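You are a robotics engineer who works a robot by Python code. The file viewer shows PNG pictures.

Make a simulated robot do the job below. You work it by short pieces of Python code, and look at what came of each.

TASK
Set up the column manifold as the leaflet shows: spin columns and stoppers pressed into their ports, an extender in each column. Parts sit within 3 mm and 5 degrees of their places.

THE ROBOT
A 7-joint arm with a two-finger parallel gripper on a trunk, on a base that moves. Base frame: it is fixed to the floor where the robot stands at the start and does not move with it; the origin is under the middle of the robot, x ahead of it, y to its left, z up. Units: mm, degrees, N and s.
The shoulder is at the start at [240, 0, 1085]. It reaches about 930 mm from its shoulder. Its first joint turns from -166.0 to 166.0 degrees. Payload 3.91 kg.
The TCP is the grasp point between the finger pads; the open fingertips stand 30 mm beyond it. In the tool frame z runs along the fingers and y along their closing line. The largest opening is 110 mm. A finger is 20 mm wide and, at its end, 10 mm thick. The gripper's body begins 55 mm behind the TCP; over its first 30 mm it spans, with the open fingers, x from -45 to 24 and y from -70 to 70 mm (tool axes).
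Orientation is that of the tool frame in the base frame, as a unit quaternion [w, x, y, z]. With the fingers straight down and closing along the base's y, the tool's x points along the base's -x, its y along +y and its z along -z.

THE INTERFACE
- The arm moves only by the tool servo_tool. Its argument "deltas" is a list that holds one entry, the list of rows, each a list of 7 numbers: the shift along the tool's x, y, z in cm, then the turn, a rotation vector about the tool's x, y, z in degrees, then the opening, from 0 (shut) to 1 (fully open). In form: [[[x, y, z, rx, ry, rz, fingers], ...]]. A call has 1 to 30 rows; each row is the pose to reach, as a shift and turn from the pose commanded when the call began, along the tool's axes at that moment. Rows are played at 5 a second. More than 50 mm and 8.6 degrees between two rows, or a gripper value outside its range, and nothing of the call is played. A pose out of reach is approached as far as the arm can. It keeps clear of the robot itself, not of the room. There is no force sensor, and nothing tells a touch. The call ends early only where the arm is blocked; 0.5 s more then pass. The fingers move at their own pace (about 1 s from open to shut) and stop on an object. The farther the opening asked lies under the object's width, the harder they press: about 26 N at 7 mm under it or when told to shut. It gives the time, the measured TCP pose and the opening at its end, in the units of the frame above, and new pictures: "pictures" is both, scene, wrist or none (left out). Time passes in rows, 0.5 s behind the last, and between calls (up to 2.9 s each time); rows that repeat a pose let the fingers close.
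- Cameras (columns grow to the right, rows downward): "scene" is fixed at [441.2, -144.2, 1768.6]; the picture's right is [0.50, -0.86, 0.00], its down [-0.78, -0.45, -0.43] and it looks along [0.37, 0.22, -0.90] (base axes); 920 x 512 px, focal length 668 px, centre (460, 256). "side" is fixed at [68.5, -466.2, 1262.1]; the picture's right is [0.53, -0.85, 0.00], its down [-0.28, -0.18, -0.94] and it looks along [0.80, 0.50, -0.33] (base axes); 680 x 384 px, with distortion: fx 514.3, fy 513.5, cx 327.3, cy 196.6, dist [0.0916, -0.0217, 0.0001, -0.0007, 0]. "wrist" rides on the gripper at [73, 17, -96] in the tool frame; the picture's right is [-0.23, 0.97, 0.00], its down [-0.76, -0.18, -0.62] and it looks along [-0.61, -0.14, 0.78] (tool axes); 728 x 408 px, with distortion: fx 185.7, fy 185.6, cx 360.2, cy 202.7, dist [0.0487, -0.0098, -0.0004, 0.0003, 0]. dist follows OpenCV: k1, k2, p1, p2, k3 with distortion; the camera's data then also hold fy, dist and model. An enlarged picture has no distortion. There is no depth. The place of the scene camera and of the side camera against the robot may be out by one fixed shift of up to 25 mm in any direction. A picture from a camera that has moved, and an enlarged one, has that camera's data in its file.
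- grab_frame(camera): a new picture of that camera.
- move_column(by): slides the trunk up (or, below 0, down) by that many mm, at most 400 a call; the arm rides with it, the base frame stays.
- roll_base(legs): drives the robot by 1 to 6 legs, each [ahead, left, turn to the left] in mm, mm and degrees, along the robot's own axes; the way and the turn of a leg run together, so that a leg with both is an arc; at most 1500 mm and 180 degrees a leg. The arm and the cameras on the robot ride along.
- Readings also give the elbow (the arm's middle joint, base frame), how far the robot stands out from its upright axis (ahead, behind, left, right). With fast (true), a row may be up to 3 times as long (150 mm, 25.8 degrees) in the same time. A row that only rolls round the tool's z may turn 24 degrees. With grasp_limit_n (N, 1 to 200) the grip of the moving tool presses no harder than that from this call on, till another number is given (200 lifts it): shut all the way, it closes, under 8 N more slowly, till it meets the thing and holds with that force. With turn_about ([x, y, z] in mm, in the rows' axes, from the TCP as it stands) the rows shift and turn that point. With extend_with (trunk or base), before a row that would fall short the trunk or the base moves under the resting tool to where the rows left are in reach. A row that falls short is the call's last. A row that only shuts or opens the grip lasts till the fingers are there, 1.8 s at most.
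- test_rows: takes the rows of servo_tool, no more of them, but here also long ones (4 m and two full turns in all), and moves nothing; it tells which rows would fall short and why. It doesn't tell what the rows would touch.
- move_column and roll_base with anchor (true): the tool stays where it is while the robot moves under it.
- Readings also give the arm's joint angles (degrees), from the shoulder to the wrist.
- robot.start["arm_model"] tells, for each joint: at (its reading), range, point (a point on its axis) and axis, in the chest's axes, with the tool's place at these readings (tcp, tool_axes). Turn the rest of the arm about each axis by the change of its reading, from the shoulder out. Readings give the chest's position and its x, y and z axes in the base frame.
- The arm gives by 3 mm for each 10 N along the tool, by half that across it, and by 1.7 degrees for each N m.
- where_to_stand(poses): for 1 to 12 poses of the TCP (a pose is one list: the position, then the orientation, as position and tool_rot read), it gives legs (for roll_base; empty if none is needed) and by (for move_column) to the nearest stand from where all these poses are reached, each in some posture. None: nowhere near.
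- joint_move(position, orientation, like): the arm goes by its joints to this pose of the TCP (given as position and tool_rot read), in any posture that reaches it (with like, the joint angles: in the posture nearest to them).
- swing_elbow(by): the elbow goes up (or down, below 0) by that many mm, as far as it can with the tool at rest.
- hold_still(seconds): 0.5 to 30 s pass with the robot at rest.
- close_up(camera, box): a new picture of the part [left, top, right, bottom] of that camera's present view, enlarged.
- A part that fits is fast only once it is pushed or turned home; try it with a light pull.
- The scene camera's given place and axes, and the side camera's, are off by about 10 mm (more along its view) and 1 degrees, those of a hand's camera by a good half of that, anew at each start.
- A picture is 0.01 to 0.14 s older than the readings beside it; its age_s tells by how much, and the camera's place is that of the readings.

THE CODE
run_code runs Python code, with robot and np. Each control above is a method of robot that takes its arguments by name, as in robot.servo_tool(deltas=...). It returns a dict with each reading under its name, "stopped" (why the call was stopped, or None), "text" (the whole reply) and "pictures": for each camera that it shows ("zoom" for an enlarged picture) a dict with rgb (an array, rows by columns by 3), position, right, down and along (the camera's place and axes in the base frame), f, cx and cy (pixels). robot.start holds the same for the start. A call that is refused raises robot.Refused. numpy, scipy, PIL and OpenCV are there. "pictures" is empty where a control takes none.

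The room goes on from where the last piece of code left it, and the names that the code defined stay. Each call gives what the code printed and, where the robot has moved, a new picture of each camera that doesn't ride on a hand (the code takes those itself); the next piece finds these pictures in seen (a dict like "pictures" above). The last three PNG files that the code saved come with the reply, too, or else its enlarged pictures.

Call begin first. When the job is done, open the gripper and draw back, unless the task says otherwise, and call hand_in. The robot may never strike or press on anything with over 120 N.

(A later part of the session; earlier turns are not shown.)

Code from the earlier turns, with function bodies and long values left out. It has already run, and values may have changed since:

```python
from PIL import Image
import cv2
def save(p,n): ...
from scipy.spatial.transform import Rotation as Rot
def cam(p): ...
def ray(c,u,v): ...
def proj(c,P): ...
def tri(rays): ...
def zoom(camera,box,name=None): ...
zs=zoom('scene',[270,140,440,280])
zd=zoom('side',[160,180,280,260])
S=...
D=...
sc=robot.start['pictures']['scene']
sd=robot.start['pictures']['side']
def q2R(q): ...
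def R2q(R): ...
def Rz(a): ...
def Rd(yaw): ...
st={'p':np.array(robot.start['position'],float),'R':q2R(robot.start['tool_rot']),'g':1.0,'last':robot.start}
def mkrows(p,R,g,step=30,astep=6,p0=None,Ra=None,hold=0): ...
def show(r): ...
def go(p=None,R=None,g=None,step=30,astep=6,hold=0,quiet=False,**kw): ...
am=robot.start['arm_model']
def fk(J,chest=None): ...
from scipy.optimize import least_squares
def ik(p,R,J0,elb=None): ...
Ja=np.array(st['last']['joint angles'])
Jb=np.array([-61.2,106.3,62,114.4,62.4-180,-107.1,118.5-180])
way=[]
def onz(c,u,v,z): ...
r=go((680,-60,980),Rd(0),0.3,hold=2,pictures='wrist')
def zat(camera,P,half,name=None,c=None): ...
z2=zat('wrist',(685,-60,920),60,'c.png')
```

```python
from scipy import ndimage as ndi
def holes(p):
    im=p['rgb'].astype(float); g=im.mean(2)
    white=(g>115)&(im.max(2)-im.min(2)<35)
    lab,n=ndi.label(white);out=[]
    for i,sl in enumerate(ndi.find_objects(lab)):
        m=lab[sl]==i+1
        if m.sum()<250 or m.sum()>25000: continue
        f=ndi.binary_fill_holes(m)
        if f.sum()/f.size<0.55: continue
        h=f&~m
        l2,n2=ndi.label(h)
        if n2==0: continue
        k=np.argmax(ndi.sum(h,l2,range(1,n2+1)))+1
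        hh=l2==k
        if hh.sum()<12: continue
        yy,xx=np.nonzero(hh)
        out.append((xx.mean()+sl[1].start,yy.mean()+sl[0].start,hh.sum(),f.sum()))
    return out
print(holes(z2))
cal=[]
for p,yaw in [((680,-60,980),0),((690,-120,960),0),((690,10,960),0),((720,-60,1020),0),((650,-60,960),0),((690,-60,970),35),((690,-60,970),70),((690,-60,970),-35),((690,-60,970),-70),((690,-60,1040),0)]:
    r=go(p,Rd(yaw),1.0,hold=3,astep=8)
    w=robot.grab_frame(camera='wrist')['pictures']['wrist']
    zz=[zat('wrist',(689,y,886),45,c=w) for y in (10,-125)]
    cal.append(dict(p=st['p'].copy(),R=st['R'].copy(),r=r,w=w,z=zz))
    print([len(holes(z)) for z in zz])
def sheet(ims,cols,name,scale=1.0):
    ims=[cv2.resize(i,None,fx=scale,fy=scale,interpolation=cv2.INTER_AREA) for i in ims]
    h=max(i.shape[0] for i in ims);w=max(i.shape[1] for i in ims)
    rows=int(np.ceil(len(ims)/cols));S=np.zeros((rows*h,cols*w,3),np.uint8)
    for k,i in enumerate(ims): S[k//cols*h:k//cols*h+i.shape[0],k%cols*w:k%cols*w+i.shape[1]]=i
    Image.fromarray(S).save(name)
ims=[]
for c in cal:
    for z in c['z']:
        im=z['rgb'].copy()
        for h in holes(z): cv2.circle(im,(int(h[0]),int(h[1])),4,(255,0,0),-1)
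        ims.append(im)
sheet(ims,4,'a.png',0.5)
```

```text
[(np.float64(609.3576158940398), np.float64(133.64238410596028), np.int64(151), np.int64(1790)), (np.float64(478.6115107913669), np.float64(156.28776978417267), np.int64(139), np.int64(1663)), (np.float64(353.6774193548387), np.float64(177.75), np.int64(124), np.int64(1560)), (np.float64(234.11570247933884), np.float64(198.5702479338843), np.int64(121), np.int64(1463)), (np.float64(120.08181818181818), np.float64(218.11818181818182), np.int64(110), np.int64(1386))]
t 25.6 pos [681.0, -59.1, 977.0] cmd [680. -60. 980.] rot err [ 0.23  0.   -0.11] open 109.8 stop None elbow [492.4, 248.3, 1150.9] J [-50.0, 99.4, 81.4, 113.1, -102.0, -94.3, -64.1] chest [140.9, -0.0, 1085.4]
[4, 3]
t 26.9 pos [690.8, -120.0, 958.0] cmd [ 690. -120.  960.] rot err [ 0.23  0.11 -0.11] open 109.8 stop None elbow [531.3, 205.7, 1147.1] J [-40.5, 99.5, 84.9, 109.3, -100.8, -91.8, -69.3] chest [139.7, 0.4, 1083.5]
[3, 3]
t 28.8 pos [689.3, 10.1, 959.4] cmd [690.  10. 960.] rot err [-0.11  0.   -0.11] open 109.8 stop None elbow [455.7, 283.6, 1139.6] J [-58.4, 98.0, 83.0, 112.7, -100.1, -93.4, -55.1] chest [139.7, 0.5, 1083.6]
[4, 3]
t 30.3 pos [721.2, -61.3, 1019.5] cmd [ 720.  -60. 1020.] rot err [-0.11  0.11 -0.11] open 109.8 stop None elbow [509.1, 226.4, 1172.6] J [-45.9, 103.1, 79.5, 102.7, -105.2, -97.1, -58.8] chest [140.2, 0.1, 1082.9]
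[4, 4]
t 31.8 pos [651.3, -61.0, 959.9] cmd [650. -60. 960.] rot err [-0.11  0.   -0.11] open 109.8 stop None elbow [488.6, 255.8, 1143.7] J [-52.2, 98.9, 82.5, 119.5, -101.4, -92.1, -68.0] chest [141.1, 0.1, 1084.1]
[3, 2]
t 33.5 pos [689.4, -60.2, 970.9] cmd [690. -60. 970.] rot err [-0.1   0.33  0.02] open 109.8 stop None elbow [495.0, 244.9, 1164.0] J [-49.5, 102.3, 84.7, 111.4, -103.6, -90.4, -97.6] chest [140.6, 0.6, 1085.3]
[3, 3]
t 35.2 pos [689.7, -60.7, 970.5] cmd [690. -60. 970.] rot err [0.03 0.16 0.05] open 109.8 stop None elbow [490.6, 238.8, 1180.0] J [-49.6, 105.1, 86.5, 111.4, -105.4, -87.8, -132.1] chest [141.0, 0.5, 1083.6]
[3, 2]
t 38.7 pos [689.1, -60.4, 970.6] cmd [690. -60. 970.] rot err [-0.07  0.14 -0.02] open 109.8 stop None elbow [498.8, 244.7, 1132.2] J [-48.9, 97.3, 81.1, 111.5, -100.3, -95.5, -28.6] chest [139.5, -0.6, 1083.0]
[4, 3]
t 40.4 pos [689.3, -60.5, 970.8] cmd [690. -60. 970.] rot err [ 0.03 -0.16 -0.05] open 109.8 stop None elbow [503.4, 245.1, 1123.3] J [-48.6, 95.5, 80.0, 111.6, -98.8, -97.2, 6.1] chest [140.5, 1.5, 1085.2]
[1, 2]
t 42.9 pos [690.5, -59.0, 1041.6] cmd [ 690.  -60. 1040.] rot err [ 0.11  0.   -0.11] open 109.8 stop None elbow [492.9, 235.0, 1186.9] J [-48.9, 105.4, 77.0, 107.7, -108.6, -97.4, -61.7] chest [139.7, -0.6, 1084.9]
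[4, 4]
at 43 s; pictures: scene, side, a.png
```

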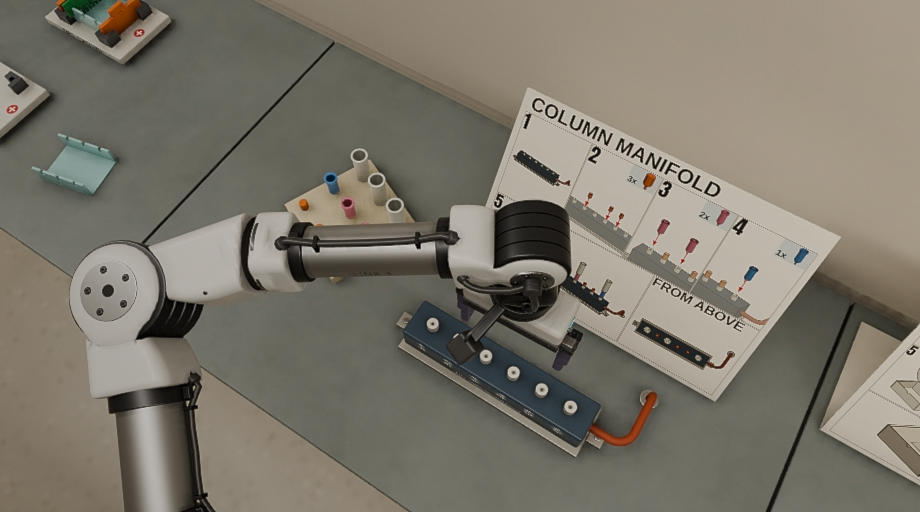

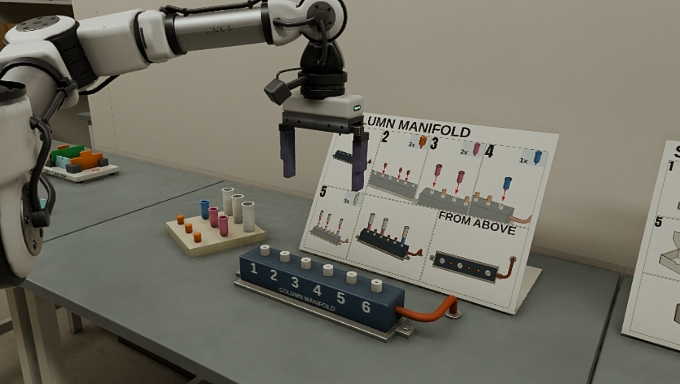

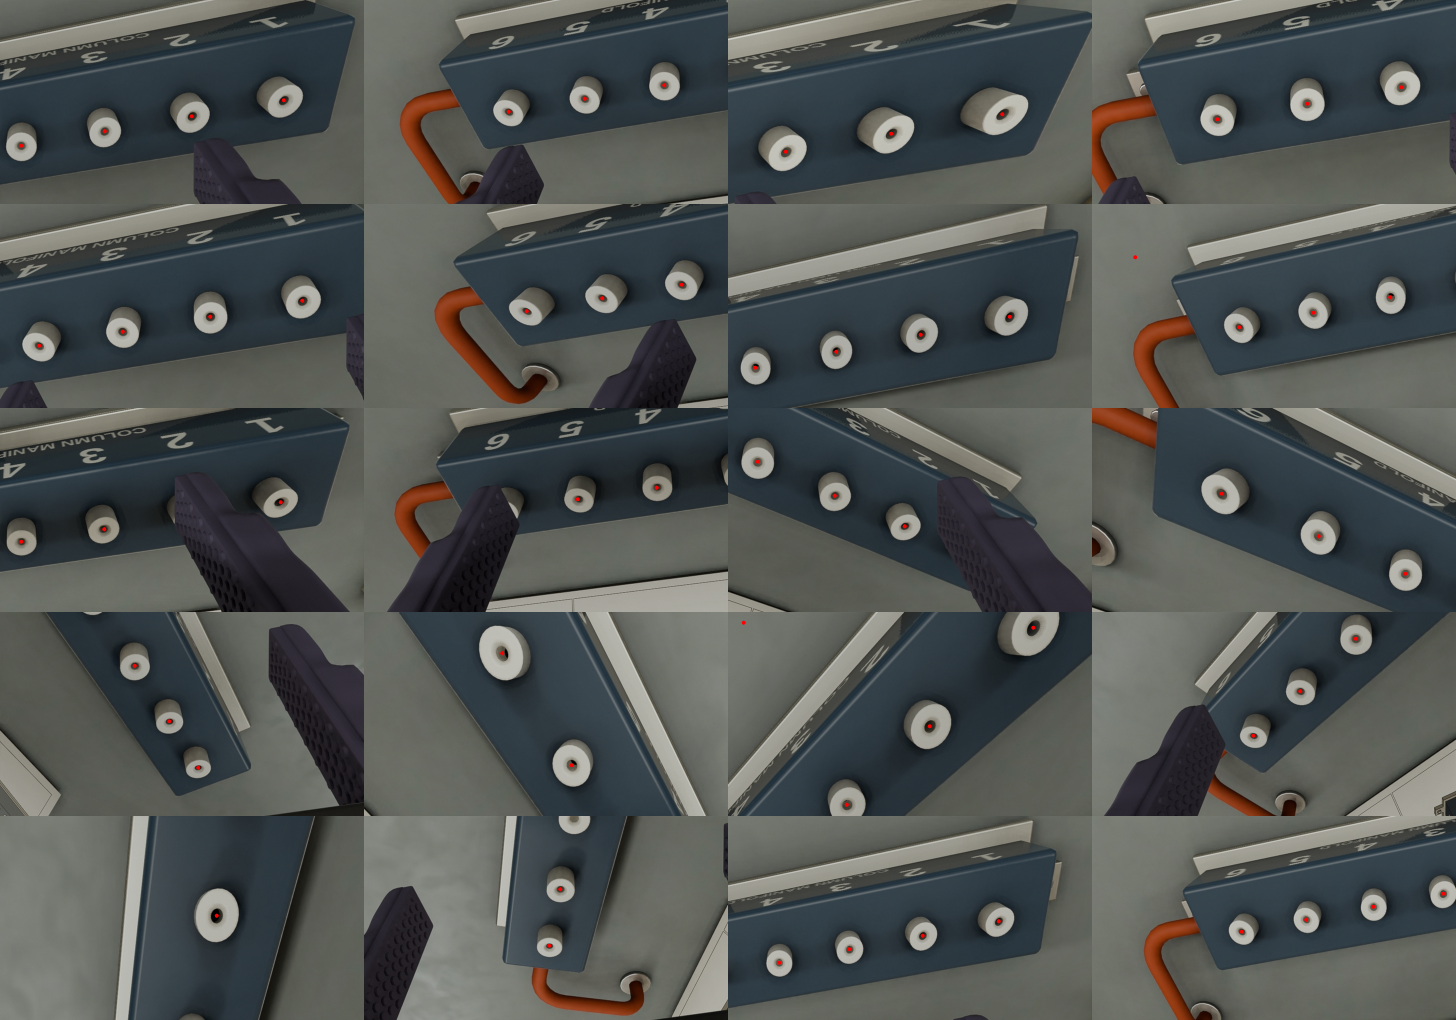

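```python
w0=robot.start['pictures']['wrist']
Rc0=np.array(am['tool_axes'])@np.array([w0['right'],w0['down'],w0['along']]).T
U,_,Vt=np.linalg.svd(Rc0);Rc0=U@Vt
tc0=np.array([73,17,-96.])
ports=np.array([[690.4+1.9*(4-k),-80.3+43.7*(4-k),885] for k in range(1,7)])
def wcam(z,p,R,x):
    Rc=R@Rot.from_rotvec(x[3:6],degrees=True).as_matrix()@Rc0
    c=dict(cam(z));c.update(position=p+R@(tc0+x[:3]),right=Rc[:,0],down=Rc[:,1],along=Rc[:,2]);return c
obs=[]
for i,c in enumerate(cal):
    for z in c['z']:
        for h in holes(z):
            P=onz(z,h[0],h[1],885);d=np.linalg.norm(ports-P,axis=1);k=d.argmin()
            if d[k]<21: obs.append((i,k,cam(z),np.array(h[:2]),P))
print(len(obs))
for k in range(6): print(k,np.mean([o[4] for o in obs if o[1]==k],0).round(1))
def fit(mode,sp=0.5,sr=0.1):
    def pose(i,v):
        c=cal[i]
        p=c['p'] if mode=='cmd' else np.array(c['r']['position'])
        e=v[24+6*i:30+6*i]
        return p+e[:3],Rot.from_rotvec(e[3:],degrees=True).as_matrix()@c['R']
    def f(v):
        P=v[6:24].reshape(6,3);res=[]
        for i,k,z,uv,_ in obs:
            res+=list((proj(wcam(z,*pose(i,v),v[:6]),P[k])-uv)/1.0)
        e=v[24:].reshape(-1,6)
        return np.r_[res,(e[:,:3]/sp).ravel(),(e[:,3:]/sr).ravel(),v[:3]/5,v[3:6]/0.7]
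    s=least_squares(f,np.r_[np.zeros(6),ports.ravel(),np.zeros(6*len(cal))],loss='soft_l1')
    v=s.x;print(mode,'cost',s.cost,'rms px',np.sqrt(np.mean(s.fun[:2*len(obs)]**2)));print(v[:6].round(2));print(v[6:24].reshape(6,3).round(2));print(v[24:].reshape(-1,6).round(2))
    return v
v1=fit('cmd');v2=fit('meas')
```

```text
56
0 [700.5  52.8 885. ]
1 [699.3  12.9 885. ]
2 [696.4 -31.5 885. ]
3 [694.7 -69.  885. ]
4 [ 692.3 -117.5  885. ]
5 [ 692.  -150.9  885. ]
cmd cost 1144.6873644932004 rms px 31.059683411589
[ 4.73  0.44  0.32  0.27  0.45 -0.65]
[[ 699.78   60.5   868.31]
 [ 698.33   17.48  868.19]
 [ 696.53  -25.8   869.41]
 [ 694.8   -68.6   870.12]
 [ 693.73 -111.67  869.08]
 [ 663.25 -135.28  937.11]]
[[ 4.000e-02  1.340e+00 -1.970e+00  6.000e-02  0.000e+00 -2.000e-02]
 [ 2.600e-01  1.060e+00 -1.000e-02  2.000e-02 -1.000e-02 -4.000e-02]
 [ 1.618e+01  5.090e+00 -3.592e+01  5.000e-02 -3.000e-02 -3.000e-02]
 [-6.300e-01 -8.500e-01 -5.400e-01 -6.000e-02  4.000e-02 -3.000e-02]
 [ 1.950e+00 -1.920e+00 -6.000e-02 -7.000e-02 -3.000e-02  2.000e-02]
 [-2.000e-01  5.000e-02  1.400e-01  1.000e-02  1.000e-02  4.000e-02]
 [-4.000e-02 -7.200e-01  6.500e-01 -1.000e-02  0.000e+00  4.000e-02]
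 [-8.700e-01 -3.700e-01  6.600e-01 -1.000e-02  3.000e-02  6.000e-02]
 [-1.600e-01  9.000e-02  9.700e-01 -1.000e-02  1.000e-02 -2.000e-02]
 [-5.000e-02  6.000e-02  5.000e-02  2.000e-02  1.000e-02  0.000e+00]]
meas cost 1134.9370338059748 rms px 31.12392015841385
[ 4.76 -0.03  0.33  0.09  0.83 -0.74]
[[ 699.73   62.16  864.57]
 [ 698.09   18.32  864.89]
 [ 696.26  -25.54  866.32]
 [ 694.62  -68.83  866.83]
 [ 693.53 -112.36  865.81]
 [ 722.65 -175.63  793.36]]
[[-5.900e-01  2.500e-01  2.300e-01  7.000e-02  3.000e-02  1.000e-02]
 [-1.000e-02  4.100e-01  5.600e-01  5.000e-02 -0.000e+00 -0.000e+00]
 [ 1.660e+01  6.030e+00 -3.585e+01  4.000e-02 -3.000e-02 -2.000e-02]
 [-9.700e-01 -3.000e-02 -2.200e-01  0.000e+00  5.000e-02 -4.000e-02]
 [ 3.200e-01 -1.140e+00 -2.100e-01 -9.000e-02 -1.000e-02  4.000e-02]
 [ 6.000e-02  1.100e-01 -1.100e-01 -0.000e+00 -0.000e+00  2.000e-02]
 [ 5.000e-02 -3.000e-02  4.900e-01  2.000e-02 -1.000e-02 -0.000e+00]
 [-1.200e-01 -3.900e-01  3.000e-02 -3.000e-02  1.000e-02  8.000e-02]
 [ 2.000e-01  1.200e-01  5.700e-01 -0.000e+00 -2.000e-02 -3.000e-02]
 [-1.100e-01 -1.050e+00 -4.600e-01 -7.000e-02  1.000e-02 -2.000e-02]]
at 43 s; pictures: none, as the robot has not moved
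```

```python
ports=np.array([[699.8-1.55*k,60.5-43.05*k,869] for k in range(6)])
xw=v1[:6]
obs=[]
for i,c in enumerate(cal):
    for z in c['z']:
        for h in holes(z):
            P=onz(wcam(z,c['p'],c['R'],xw),h[0],h[1],869);d=np.linalg.norm(ports-P,axis=1);k=d.argmin()
            if d[k]<10: obs.append((i,k,cam(z),np.array(h[:2]),P))
print(len(obs))
np.set_printoptions(suppress=True,linewidth=150)
v1=fit('cmd');v2=fit('meas')
```

```text
60
cmd cost 23.818887882579162 rms px 0.2910390594699231
[ 7.43  1.6   0.25  0.24  0.22 -0.01]
[[ 701.28   63.31  864.  ]
 [ 699.29   19.33  864.07]
 [ 697.35  -24.55  863.96]
 [ 695.37  -68.54  863.91]
 [ 693.39 -112.51  863.88]
 [ 691.4  -156.41  863.9 ]]
[[ 0.15  1.91 -2.66  0.08 -0.01 -0.04]
 [-0.1   0.11 -0.83  0.03  0.01 -0.06]
 [-0.08  0.05  0.47 -0.01  0.   -0.02]
 [ 0.14 -0.72 -0.34 -0.05 -0.02 -0.01]
 [ 1.2  -1.02 -1.06 -0.05 -0.02 -0.04]
 [-0.4   0.19  0.49 -0.    0.02  0.04]
 [ 0.05 -0.29  0.31 -0.03 -0.    0.12]
 [-0.57 -0.07  0.17 -0.03  0.03  0.05]
 [-0.02  0.05  0.23 -0.01  0.   -0.01]
 [ 0.1   0.4   0.44  0.05 -0.01  0.  ]]
meas cost 13.30042568654904 rms px 0.23668758953671798
[ 7.08  0.86  0.19  0.14  0.53 -0.34]
[[ 700.72   63.94  862.08]
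 [ 698.8    19.52  862.44]
 [ 697.02  -24.65  862.55]
 [ 695.23  -68.83  862.57]
 [ 693.46 -113.    862.56]
 [ 691.77 -157.21  862.32]]
[[-0.56  0.67  0.11  0.07  0.03 -0.03]
 [-0.29 -0.37  0.47  0.04  0.01 -0.04]
 [ 0.12  0.08  1.33 -0.01 -0.01 -0.01]
 [-0.34  0.13 -0.01  0.02  0.03 -0.02]
 [ 0.03 -0.55 -1.1  -0.06  0.01  0.01]
 [ 0.05  0.25 -0.11  0.01 -0.    0.01]
 [ 0.19  0.28  0.07  0.01 -0.01  0.06]
 [ 0.2  -0.09 -0.21 -0.07 -0.01  0.06]
 [ 0.48  0.07  0.04  0.01 -0.03 -0.01]
 [-0.01 -0.64 -0.29 -0.05  0.   -0.02]]
at 43 s; pictures: none, as the robot has not moved
```

```python
def Rt(yaw,rx=0,ry=0): return Rot.from_rotvec([rx,ry,0],degrees=True).as_matrix()@Rd(yaw)
for p,R in [((690,-50,960),Rt(0,22,0)),((690,-50,960),Rt(0,-22,0)),((700,-50,960),Rt(0,0,-20)),((700,-50,950),Rt(0,0,18)),((697,-45,935),Rd(0)),((697,-45,1000),Rd(0))]:
    rows=mkrows(p,R,1.0,30,8)
    t=robot.test_rows(deltas=[rows])['text']
    if 'every row' not in t: print(t);continue
    r=go(p,R,1.0,hold=4,astep=8)
    w=robot.grab_frame(camera='wrist')['pictures']['wrist']
    wc=wcam(w,st['p'],st['R'],v1[:6])
    zz=[zat('wrist',(697,y,864),45,c=wc) for y in (19,-112)]
    cal.append(dict(p=st['p'].copy(),R=st['R'].copy(),r=r,w=w,z=zz))
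    print([len(holes(z)) for z in zz])
ports=v1[6:24].reshape(6,3);xw=v1[:6]
obs=[]
for i,c in enumerate(cal):
    for z in c['z']:
        for h in holes(z):
            P=onz(wcam(z,c['p'],c['R'],xw),h[0],h[1],864);d=np.linalg.norm(ports-P,axis=1);k=d.argmin()
            if d[k]<8: obs.append((i,k,cam(z),np.array(h[:2]),P))
v1=fit('cmd',0.8);v2=fit('meas',0.6)
```

```text
t 44.4 pos [688.0, -47.7, 965.7] cmd [690. -50. 960.] rot err [0.01 0.   0.  ] open 109.8 stop None elbow [521.2, 195.4, 1199.9] J [-40.4, 109.4, 92.7, 110.1, -99.3, -101.3, -67.7] chest [139.2, 1.2, 1082.3]
[4, 4]
t 46.5 pos [691.2, -51.1, 961.8] cmd [690. -50. 960.] rot err [ 0.21 -0.16 -0.2 ] open 109.8 stop None elbow [454.0, 290.8, 1086.3] J [-59.3, 90.4, 79.3, 112.9, -107.3, -81.9, -54.0] chest [141.2, -0.2, 1079.0]
[3, 5]
t 48.2 pos [700.6, -50.0, 960.7] cmd [700. -50. 960.] rot err [-0.32 -0.04 -0.17] open 109.8 stop None elbow [466.0, 270.6, 1156.8] J [-56.2, 102.0, 84.5, 124.1, -84.3, -80.3, -70.0] chest [139.6, 0.0, 1081.0]
[3, 3]
t 50.1 pos [699.9, -50.0, 950.7] cmd [700. -50. 950.] rot err [ 0.19 -0.05 -0.26] open 109.8 stop None elbow [524.5, 218.6, 1138.0] J [-43.4, 98.7, 88.3, 97.0, -113.4, -101.3, -55.2] chest [139.2, -0.4, 1080.3]
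[2, 4]
t 51.6 pos [696.9, -45.7, 936.6] cmd [697. -45. 935.] rot err [ 0.11  0.23 -0.11] open 109.8 stop None elbow [491.8, 248.7, 1141.1] J [-50.6, 99.5, 87.4, 111.4, -99.9, -89.2, -60.8] chest [139.2, -0.4, 1080.6]
[3, 3]
t 53.1 pos [697.7, -46.2, 1000.7] cmd [ 697.  -45. 1000.] rot err [ 0.11  0.23 -0.11] open 109.8 stop None elbow [486.4, 247.4, 1171.5] J [-50.5, 104.5, 81.4, 108.6, -106.6, -93.6, -59.5] chest [139.3, -0.4, 1079.9]
[4, 4]
cmd cost 30.855890300585962 rms px 0.22629202908611604
[ 6.93  1.02 -3.29  0.22  0.44 -0.41]
[[ 700.53   63.65  866.15]
 [ 698.86   19.57  866.23]
 [ 697.18  -24.46  866.24]
 [ 695.51  -68.53  866.21]
 [ 693.85 -112.59  866.19]
 [ 692.22 -156.66  866.11]]
[[ 0.28  1.86 -3.21  0.05 -0.01 -0.03]
 [ 0.38 -0.03 -1.47  0.01 -0.01 -0.05]
 [-0.56  0.15  0.12  0.    0.01 -0.  ]
 [ 0.51 -0.67 -0.91 -0.03 -0.02  0.  ]
 [ 1.41 -1.42 -1.75 -0.03 -0.01 -0.  ]
 [-0.39  0.18  0.2  -0.    0.01  0.03]
 [ 0.13 -0.34  0.1  -0.02 -0.    0.1 ]
 [-0.56 -0.12 -0.27 -0.07  0.02  0.08]
 [ 0.    0.06  0.16 -0.   -0.    0.01]
 [ 0.41  0.43  0.28  0.02 -0.02  0.01]
 [-3.06  0.92  4.8  -0.02  0.02  0.05]
 [ 0.41  0.4   0.62  0.06 -0.01 -0.04]
 [-0.37 -0.64  0.2  -0.08  0.01 -0.04]
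 [ 0.7   0.34  0.15  0.04 -0.01 -0.03]
 [-0.61 -0.05  0.33  0.03  0.01 -0.04]
 [-0.27 -0.77  0.32 -0.    0.01 -0.03]]
meas cost 19.501104292084243 rms px 0.2185409503883122
[ 7.16  0.62 -6.73  0.17  0.5  -0.57]
[[ 700.22   63.64  869.69]
 [ 698.59   19.43  869.87]
 [ 697.01  -24.67  869.93]
 [ 695.43  -68.78  869.96]
 [ 693.85 -112.85  869.98]
 [ 692.33 -156.94  869.9 ]]
[[-0.37  0.69  0.17  0.05  0.01 -0.02]
 [ 0.11 -0.27  0.67  0.04 -0.01 -0.03]
 [ 0.09 -0.04  1.33 -0.02 -0.01 -0.  ]
 [-0.24  0.29 -0.03  0.02  0.02 -0.  ]
 [ 0.3  -0.73 -1.05 -0.05  0.    0.01]
 [ 0.27  0.31 -0.08  0.01 -0.01  0.03]
 [ 0.39  0.39  0.09  0.01 -0.02  0.08]
 [ 0.42 -0.12 -0.2  -0.07 -0.01  0.07]
 [ 0.67  0.04  0.08 -0.   -0.02 -0.01]
 [ 0.14 -0.65 -0.4  -0.04 -0.01 -0.01]
 [-0.99 -0.31 -0.02 -0.06  0.03  0.03]
 [-0.51  0.12 -0.3   0.04  0.02 -0.01]
 [ 0.27 -0.73  0.33 -0.08 -0.01 -0.05]
 [-0.    0.11  0.08  0.03 -0.   -0.03]
 [-0.39  0.45 -0.65  0.04  0.01 -0.03]
 [-0.69  0.12  0.19  0.02  0.03 -0.03]]
at 53 s; pictures: scene, side, 112_zoom.png, 116_zoom.png, 117_zoom.png
```

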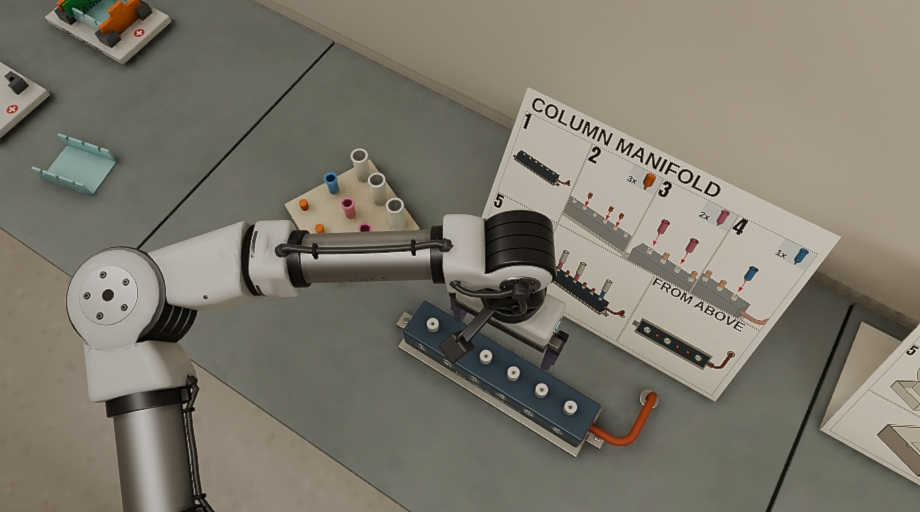

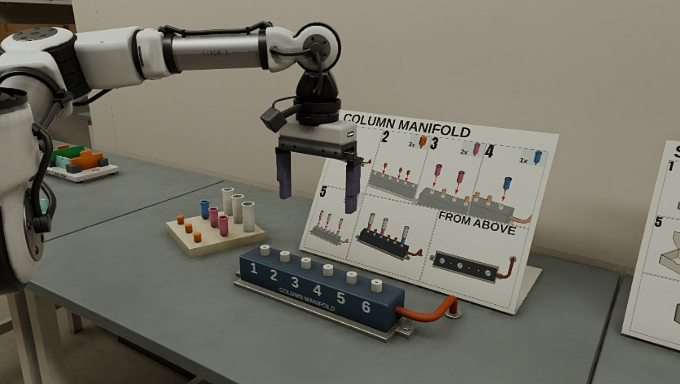

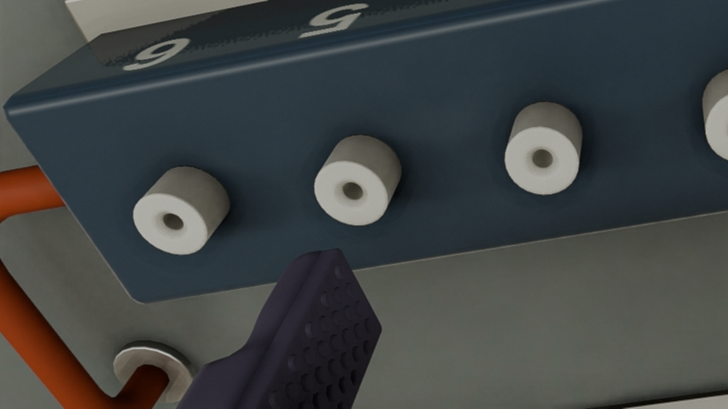

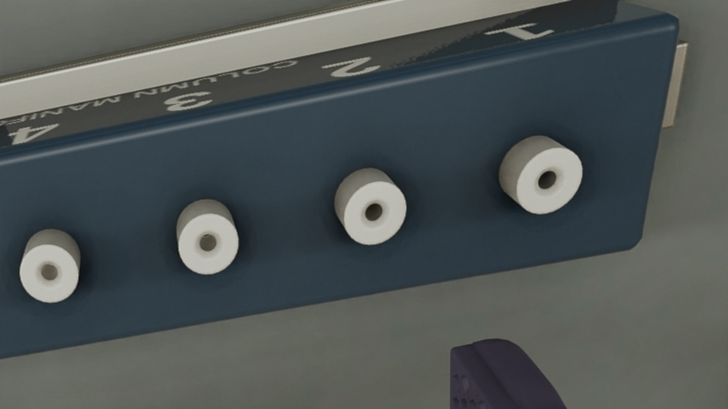

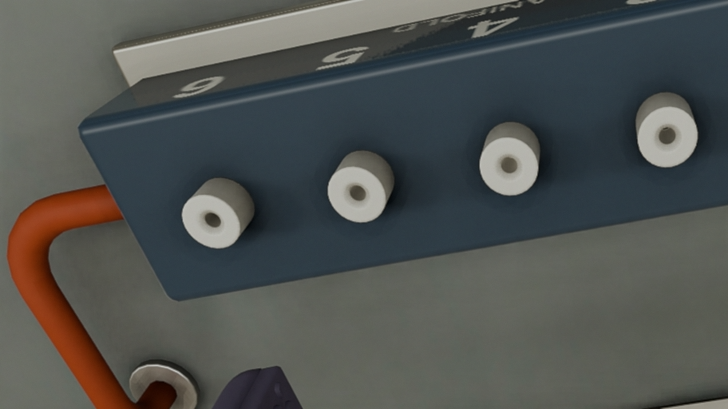

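```python
xw=v2[:6].copy();ports=v2[6:24].reshape(6,3).copy()
def tcam(z): return wcam(z,np.zeros(3),np.eye(3),xw)
def line(im,c,A,B,col=(0,255,0)):
    a=proj(c,A);b=proj(c,B);cv2.line(im,tuple(np.round(a*16).astype(int)),tuple(np.round(b*16).astype(int)),col,1,cv2.LINE_AA,4)
def circ(im,c,P,r,col=(0,255,0),n=48):
    pts=np.array([proj(c,np.array(P)+r*np.array([np.cos(a),np.sin(a),0])) for a in np.linspace(0,2*np.pi,n)])
    cv2.polylines(im,[np.round(pts*16).astype(np.int32)],True,col,1,cv2.LINE_AA,4)
ims=[];FZ={}
for g in (1.0,0.25):
    r=go(g=g,hold=4)
    w=robot.grab_frame(camera='wrist')['pictures']['wrist']
    for s in ((-1,1) if g==1 else (0,)):
        z=zat('wrist',(0,s*55,15),35,c=tcam(w));c=tcam(z);im=z['rgb'].copy();FZ[(g,s)]=z
        im=np.clip(im*2.0,0,255).astype(np.uint8)
        for s2 in (-1,1):
            y=s2*r['opening']/2
            line(im,c,(10,y,30),(-10,y,30));line(im,c,(10,y,30),(10,y,-10));line(im,c,(-10,y,30),(-10,y,-10));line(im,c,(10,y,30),(10,y+s2*10,30))
        ims.append(im)
z=zat('side',st['p']+(-8,-10,10),33);ims.append(np.clip(z['rgb']*2.0,0,255).astype(np.uint8))
sheet(ims,2,'a.png')
```

```text
t 54.2 pos [697.6, -46.2, 1000.6] cmd [ 697.  -45. 1000.] rot err [ 0.11  0.23 -0.11] open 109.8 stop None elbow [486.4, 247.4, 1171.5] J [-50.5, 104.5, 81.4, 108.6, -106.6, -93.5, -59.5] chest [139.2, -0.4, 1079.9]
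t 56.4 pos [697.5, -46.3, 1000.7] cmd [ 697.  -45. 1000.] rot err [-0.11  0.11  0.  ] open 27.5 stop None elbow [487.8, 250.5, 1176.0] J [-50.7, 104.3, 81.3, 108.8, -106.5, -93.4, -59.5] chest [139.2, -0.4, 1079.9]
at 56 s; pictures: scene, side, a.png
```

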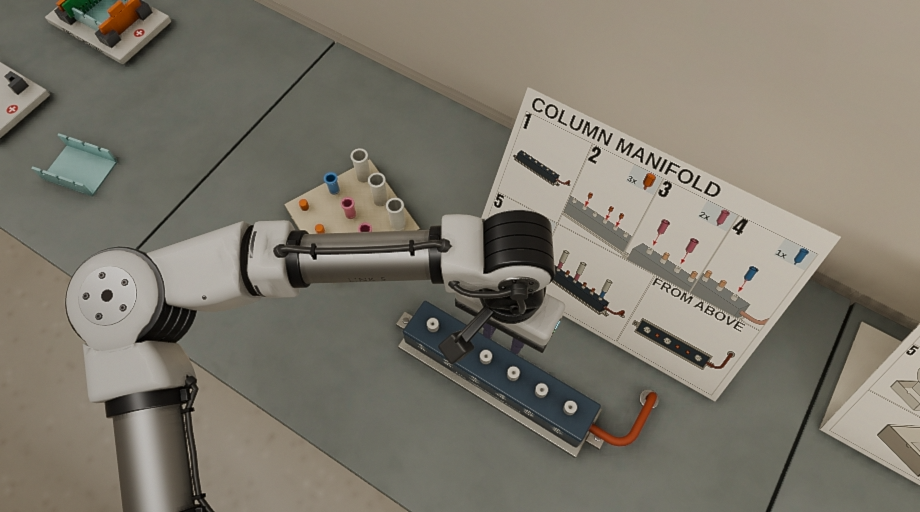

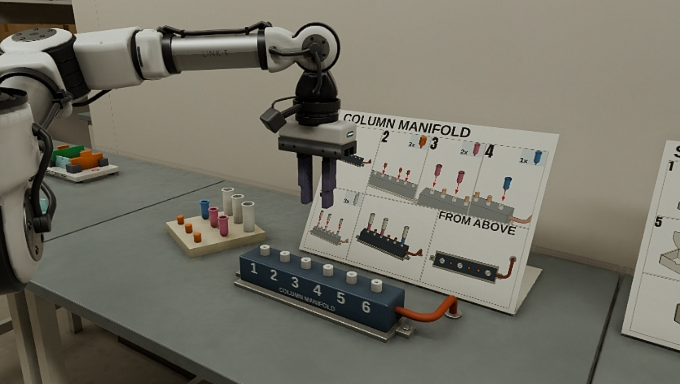

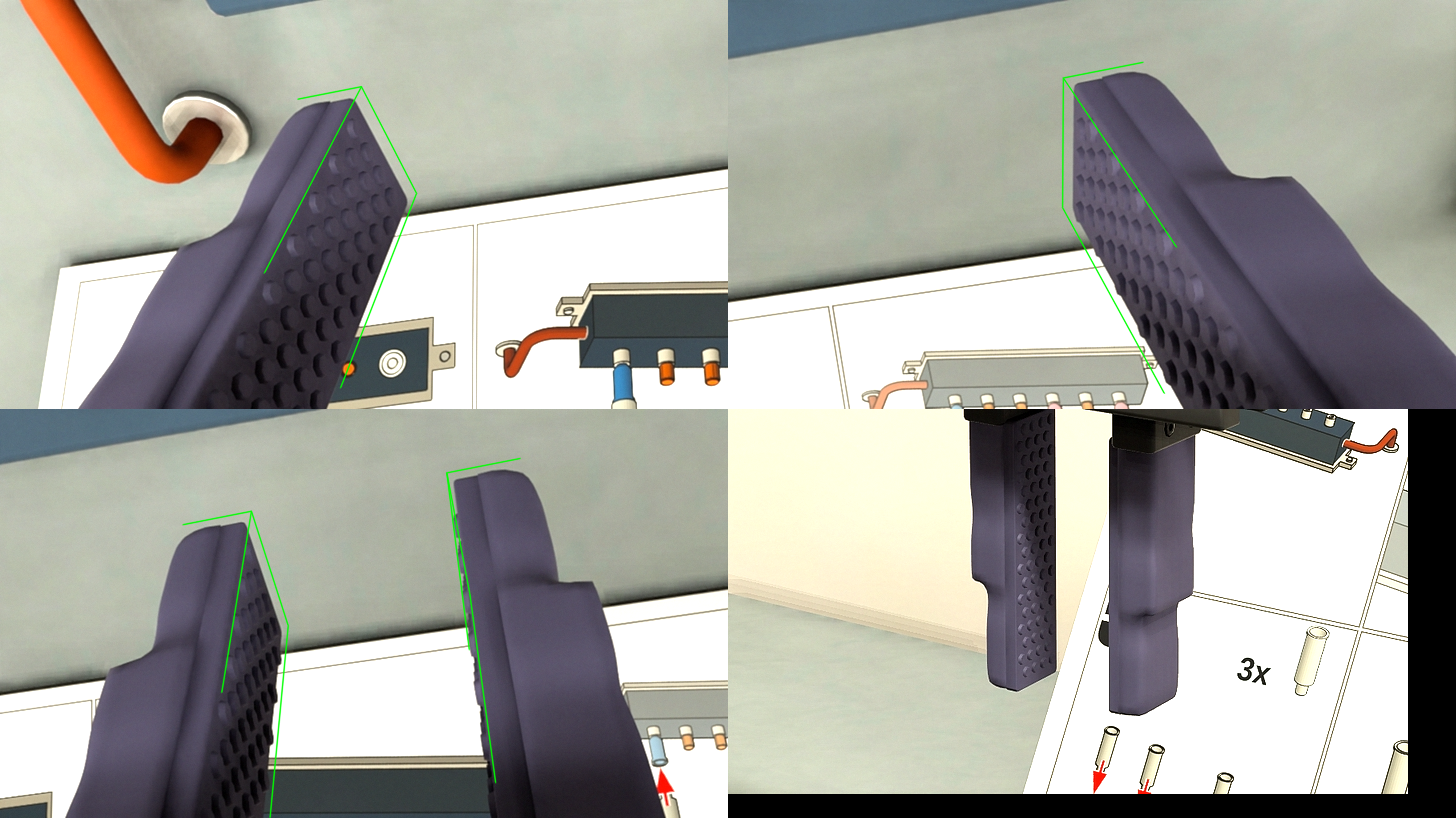

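```python
def mpose(r=None):
    r=st['last'] if r is None else r
    return np.array(r['position'],float),st['R']
approx={'o1':(770.2,336,856.2),'o2':(747,288.5,855.8),'o3':(723.6,240.6,855.6),'b':(820,313.5,879.7),'p1':(796.4,265.2,879.7),'p2':(773.9,218.1,878.1),'e1':(868.5,289.7,897.3),'e2':(844.8,241.3,897.3),'e3':(822.1,193.8,896.3)}
parts={k:np.array(v)+(4,14,-15) for k,v in approx.items()}
rk=[]
for p,yaw in [((770,270,980),0),((830,270,960),0),((820,340,960),-20),((820,210,960),20),((810,280,960),-70),((810,280,960),60)]:
    rows=mkrows(p,Rd(yaw),1.0,30,8)
    t=robot.test_rows(deltas=[rows])['text']
    if 'every row' not in t: print(t);continue
    r=go(p,Rd(yaw),1.0,hold=4,astep=8)
    w=robot.grab_frame(camera='wrist')['pictures']['wrist']
    wc=wcam(w,*mpose(),xw)
    zz={k:zat('wrist',P,34,c=wc) for k,P in parts.items()}
    rk.append(dict(p=np.array(r['position']),R=st['R'].copy(),r=r,w=w,z=zz,big=zat('wrist',parts['p1'],90,c=wc)))
sheet([c['big']['rgb'] for c in rk],2,'a.png')
```

```text
t 59.5 pos [770.0, 271.1, 979.3] cmd [770. 270. 980.] rot err [ 0.23  0.   -0.11] open 109.6 stop None elbow [415.3, 313.1, 1134.2] J [-66.7, 97.9, 84.5, 78.5, -96.5, -96.9, -12.3] chest [139.4, 0.0, 1082.5]
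t 61.0 pos [830.4, 269.4, 957.9] cmd [830. 270. 960.] rot err [ 0.23  0.   -0.11] open 109.6 stop None elbow [470.7, 273.3, 1123.3] J [-55.5, 96.7, 87.0, 61.6, -94.3, -95.9, -6.3] chest [139.7, -0.3, 1080.5]
t 62.5 pos [821.6, 339.1, 958.0] cmd [820. 340. 960.] rot err [-0.09  0.13  0.3 ] open 109.6 stop None elbow [469.0, 278.7, 1121.2] J [-56.4, 97.3, 87.8, 51.8, -94.4, -96.2, 24.1] chest [139.3, -0.4, 1075.4]
t 64.4 pos [819.3, 212.4, 961.5] cmd [820. 210. 960.] rot err [ 0.02 -0.11  0.15] open 109.6 stop None elbow [465.7, 277.6, 1135.9] J [-56.7, 98.4, 87.4, 72.4, -97.3, -95.0, -36.4] chest [138.7, 0.2, 1076.1]
t 67.7 pos [809.5, 278.5, 960.6] cmd [810. 280. 960.] rot err [-0.13 -0.19  0.11] open 109.6 stop None elbow [450.7, 291.0, 1119.0] J [-59.6, 96.7, 85.8, 66.4, -94.7, -96.4, 62.6] chest [140.0, -0.3, 1077.1]
t 72.0 pos [809.4, 281.4, 960.4] cmd [810. 280. 960.] rot err [ 0.31 -0.08  0.16] open 109.6 stop None elbow [450.2, 292.4, 1132.5] J [-59.8, 99.0, 89.0, 66.4, -97.7, -94.5, -67.1] chest [139.9, -0.5, 1074.7]
at 72 s; pictures: scene, side, a.png
```

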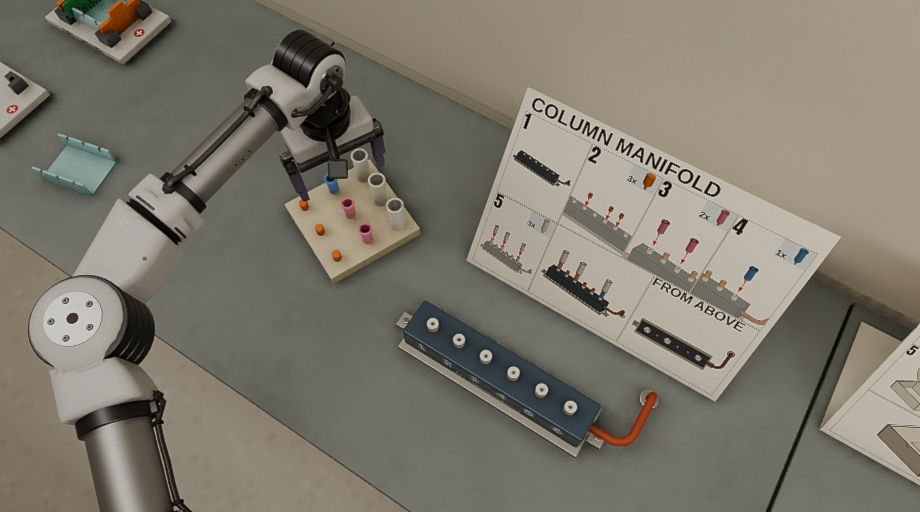

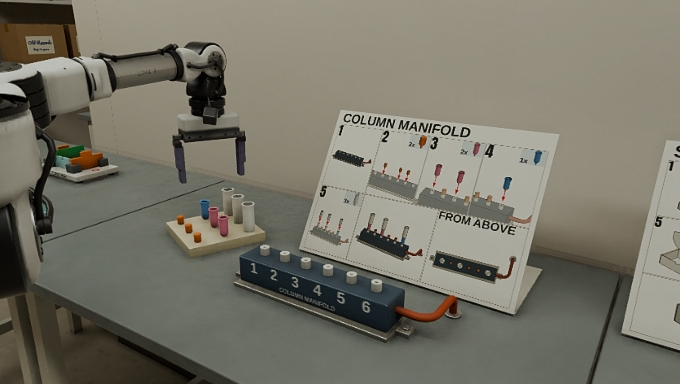

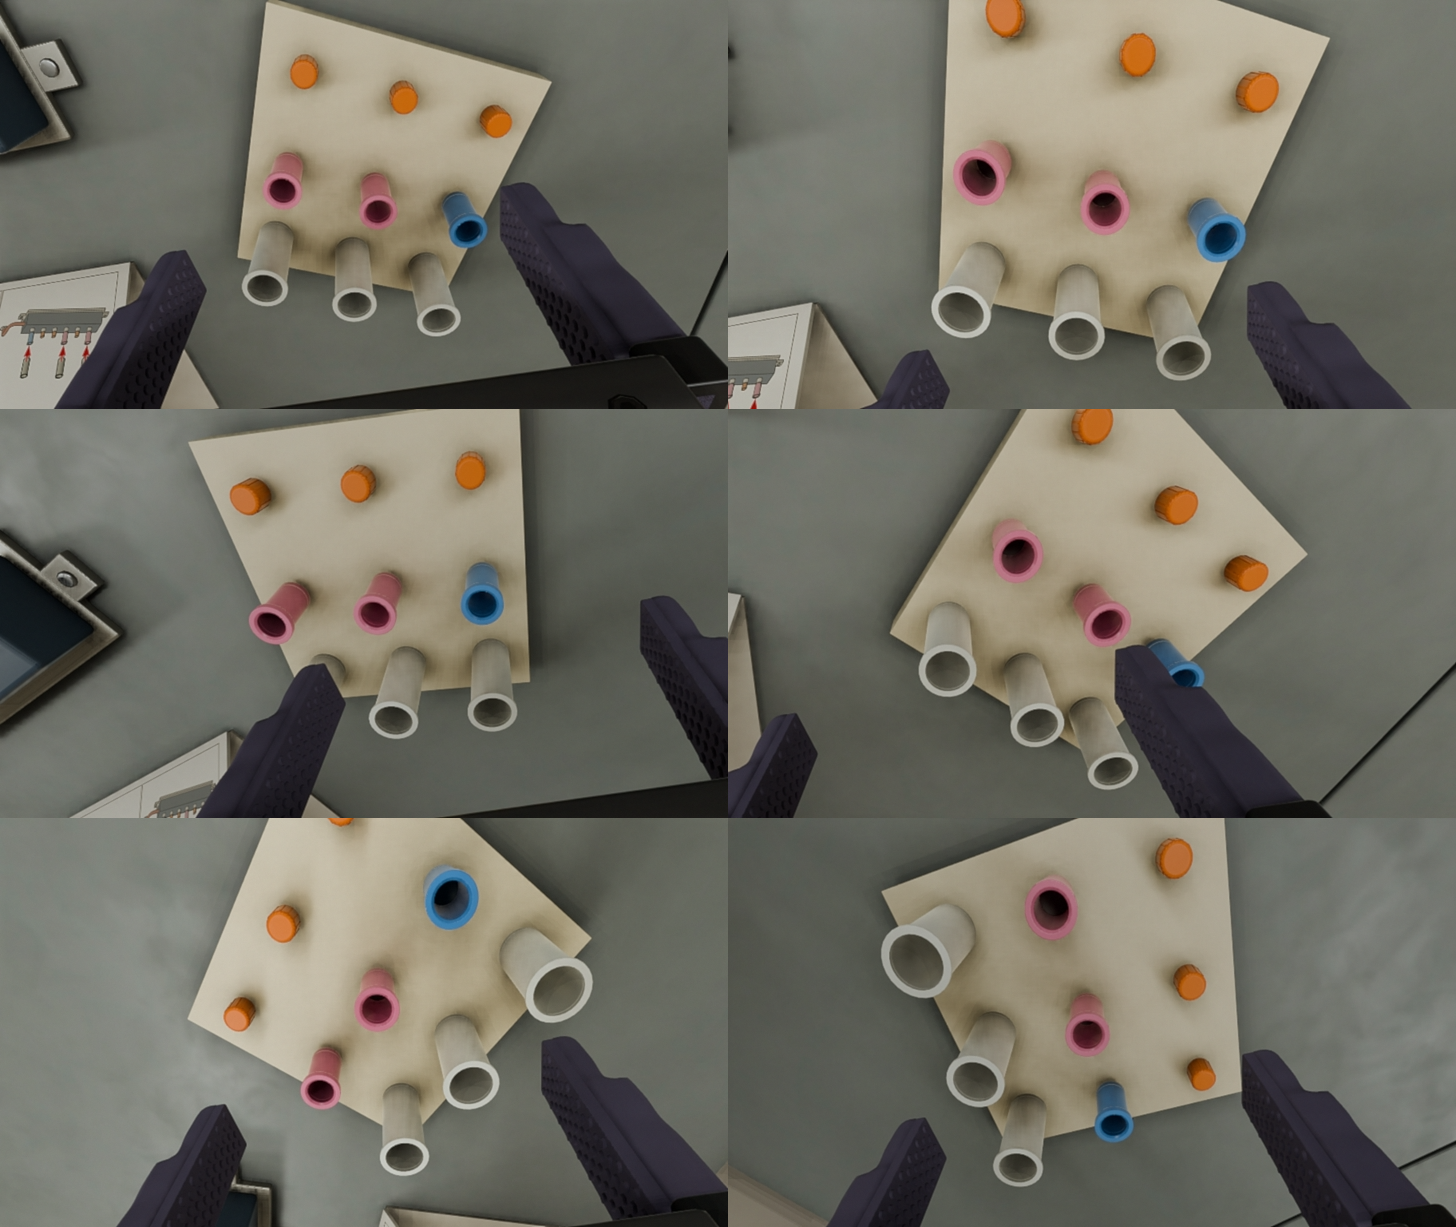

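```python
picks=[dict(o3=(304,74),o2=(404,100),o1=(497,123),p2=(282,190),p1=(378,211),b=(468,230),e3=(264,287),e2=(354,304),e1=(438,319),c0=(267,1),c1=(551,81),c2=(238,256)),
dict(o3=(1003,16),o2=(1138,54),o1=(1261,93),p2=(979,177),p1=(1105,208),b=(1221,237),e3=(961,311),e2=(1076,336),e1=(1183,357),c1=(1330,38)),
dict(o3=(245,498),o2=(356,485),o1=(471,472),p2=(271,623),p1=(375,614),b=(482,604),e2=(393,720),e1=(492,712),c0=(188,442),c3=(529,681)),
dict(o3=(1094,424),o2=(1180,507),o1=(1252,574),p2=(1018,557),p1=(1107,623),e3=(947,671),e2=(1037,724),e1=(1113,770),c1=(1307,554),c2=(890,633)),
dict(o3=(237,1016),o2=(282,925),p2=(321,1091),p1=(377,1009),b=(451,899),e3=(404,1157),e2=(471,1084),e1=(559,989),c0=(188,1019),c3=(591,938)),
dict(o3=(1176,859),o2=(1191,985),o1=(1203,1077),p2=(1051,910),p1=(1087,1034),b=(1113,1126),e3=(916,961),e2=(975,1080),e1=(1018,1167),c2=(881,891),c1=(1241,1091))]
print(rk[0]['big']['rgb'].shape)
names=list(parts)+['c0','c1','c2','c3']
ob=[(i,names.index(k),np.array(v)-(728*(i%2),409*(i//2))) for i,d in enumerate(picks) for k,v in d.items()]
P0=np.array([tri([ray(wcam(rk[i]['big'],rk[i]['p'],rk[i]['R'],xw),*uv) for i,k,uv in ob if k==n])[0] for n in range(13)])
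def rpose(i,e): return rk[i]['p']+e[:3],Rot.from_rotvec(e[3:],degrees=True).as_matrix()@rk[i]['R']
def f(v):
    P=v[:39].reshape(13,3);e=v[39:].reshape(-1,6)
    return np.r_[np.concatenate([proj(wcam(rk[i]['big'],*rpose(i,e[i]),xw),P[k])-uv for i,k,uv in ob])/0.7,(e[:,:3]/.6).ravel(),(e[:,3:]/.1).ravel()]
s=least_squares(f,np.r_[P0.ravel(),np.zeros(36)],loss='soft_l1')
print(np.sqrt(np.mean(s.fun[:2*len(ob)]**2))*.7);RP=dict(zip(names,s.x[:39].reshape(13,3)));re=s.x[39:].reshape(-1,6)
for k,v in RP.items():print(k,v.round(2))
print(re.round(2))
zsm=zoom('scene',[410,305,600,425],'a.png');zdm1=zoom('side',[250,235,335,283],'b.png');zdm2=zoom('side',[315,255,400,303],'c.png')
print(holes(zsm))
```

```text
(409, 728, 3)
0.5388061560679014
o1 [782.3  357.89 836.93]
o2 [758.14 308.61 837.47]
o3 [733.96 259.35 838.13]
b [831.24 333.49 863.62]
p1 [807.19 284.3  863.04]
p2 [783.07 235.24 863.46]
e1 [880.67 309.22 881.44]
e2 [856.46 259.87 881.53]
e3 [832.04 210.67 882.02]
c0 [700.76 247.97 822.05]
c1 [771.3  391.42 821.27]
c2 [844.06 177.25 820.77]
c3 [915.48 319.4  818.65]
[[-0.21 -0.23 -0.21  0.03  0.01 -0.14]
 [ 0.9   0.78  0.92  0.05 -0.02 -0.19]
 [-0.49 -0.26  0.65 -0.05  0.07  0.15]
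 [-0.38 -0.58  0.03 -0.07  0.01 -0.  ]
 [ 0.47 -0.13 -0.56 -0.02 -0.02  0.04]
 [ 0.03  1.02 -0.48  0.04 -0.01  0.05]]
[(np.float64(151.33793103448275), np.float64(80.04137931034482), np.int64(145), np.int64(1782)), (np.float64(263.5364238410596), np.float64(147.90728476821192), np.int64(151), np.int64(1846)), (np.float64(378.42857142857144), np.float64(217.2207792207792), np.int64(154), np.int64(1923)), (np.float64(495.81290322580645), np.float64(288.23225806451615), np.int64(155), np.int64(1978)), (np.float64(616.4), np.float64(360.775), np.int64(160), np.int64(2055)), (np.float64(739.5214723926381), np.float64(435.3865030674847), np.int64(163), np.int64(2133))]
at 72 s; pictures: a.png, b.png, c.png
```

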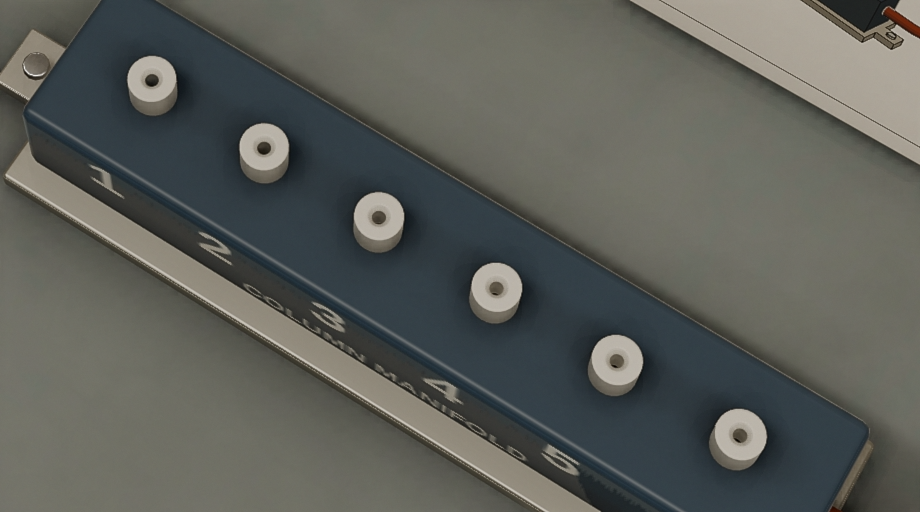

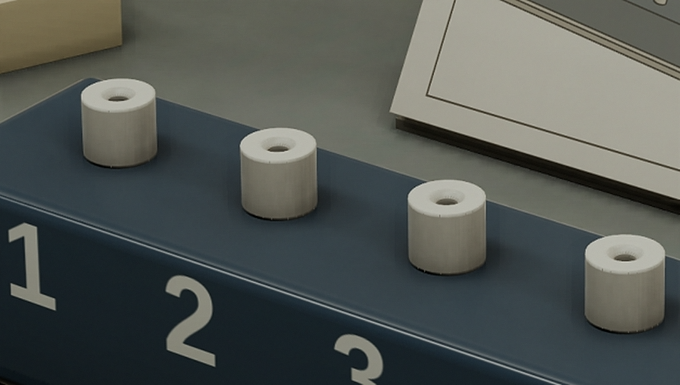

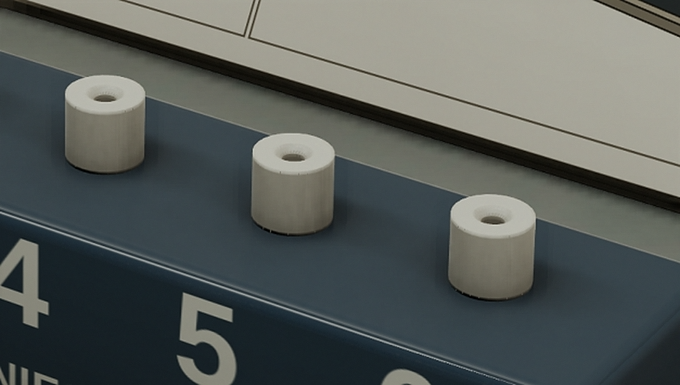

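```python
ptop=ports.copy();ptop[:,2]=871.1
def fcam(z,x):
    c=dict(cam(z));Q=Rot.from_rotvec(x[3:6],degrees=True).as_matrix()
    c.update(position=np.array(z['position'])+x[:3],right=Q@z['right'],down=Q@z['down'],along=Q@z['along']);return c
S2=dict(S);S2['c1']=(203,236);S2['c2']=(697,323)
D2=dict(D);D2['c0']=(193,331)
osc=[(zs,RP[k],np.array(v)) for k,v in S2.items()]+[(zsm,ports[i],np.array(h[:2])) for i,h in enumerate(holes(zsm))]
osd=[(zd,RP[k],np.array(v)) for k,v in D2.items()]+[(zdm1,ptop[i],np.array(v)) for i,v in enumerate([(118.5,95),(278,145),(446.5,198),(624.5,254)])]+[(zdm2,ptop[i+3],np.array(v)) for i,v in enumerate([(105,94),(293,153),(492,215.5)])]
def fitf(o):
    f=lambda x:np.r_[np.concatenate([proj(fcam(z,x),P)-uv for z,P,uv in o]),x[:3]/30,x[3:]/1.5]
    s=least_squares(f,np.zeros(6),loss='soft_l1');print(s.x.round(2));print(s.fun[:-6].reshape(-1,2).round(1).tolist());return s.x
xs=fitf(osc);xd=fitf(osd)
scC=fcam(sc,xs);sdC=fcam(sd,xd)
def zside(P,half=32,name=None):
    z=zat('side',P,half,name,c=sdC);c=fcam(z,xd);c['rgb']=z['rgb'];return c
def zscene(P,half=42,name=None):
    z=zat('scene',P,half,name,c=scC);c=fcam(z,xs);c['rgb']=z['rgb'];return c
def zwrist(P,half=34,name=None):
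    z=zat('wrist',P,half,name,c=wcam(w0,*mpose(),xw));c=wcam(z,*mpose(),xw);c['rgb']=z['rgb'];return c
a=zside(RP['o3']+(20,0,0),20,'a.png');b=zside(RP['e3']+(-20,10,-30),28,'b.png')
print(a['f']/((RP['o3']-a['position'])@a['along']),b['f']/((RP['p2']-b['position'])@b['along']),b['f']/((RP['e3']-b['position'])@b['along']),zdm2['f']/((ptop[4]-sdC['position'])@sdC['along']))
r=robot.close_up(camera='scene',box=[625,160,745,240]); save(r['pictures']['zoom'],'c.png')
```

```text
[-10.76   2.42 -11.4    0.69  -0.89   0.1 ]
[[0.1, -0.0], [0.2, -0.5], [0.6, -1.4], [-0.5, 0.8], [-0.4, 0.5], [-0.6, 0.5], [0.2, 0.9], [0.3, -0.2], [0.4, -0.0], [0.0, -2.0], [0.1, -0.3], [-0.8, 0.5], [-0.3, 0.4], [-0.2, 0.2], [0.2, 0.0], [0.1, -0.1], [0.4, -0.6]]
[-11.24  12.63 -11.82  -0.38  -0.58  -0.51]
[[0.2, 3.0], [1.3, 1.6], [1.5, 0.2], [-0.7, -0.2], [0.4, 1.0], [0.5, -2.0], [-0.8, 0.9], [-0.3, 0.9], [-0.6, -1.2], [-0.3, -1.4], [-0.2, -0.5], [2.5, -4.0], [-1.8, -0.6], [-0.6, -0.1], [-0.1, -0.1], [0.3, -0.2], [-0.2, 0.4], [0.2, 0.4], [0.7, 0.3]]
4.799341919396311 3.3600411905004837 3.2931478844758426 5.121199132011658
at 72 s; pictures: a.png, b.png, c.png
```

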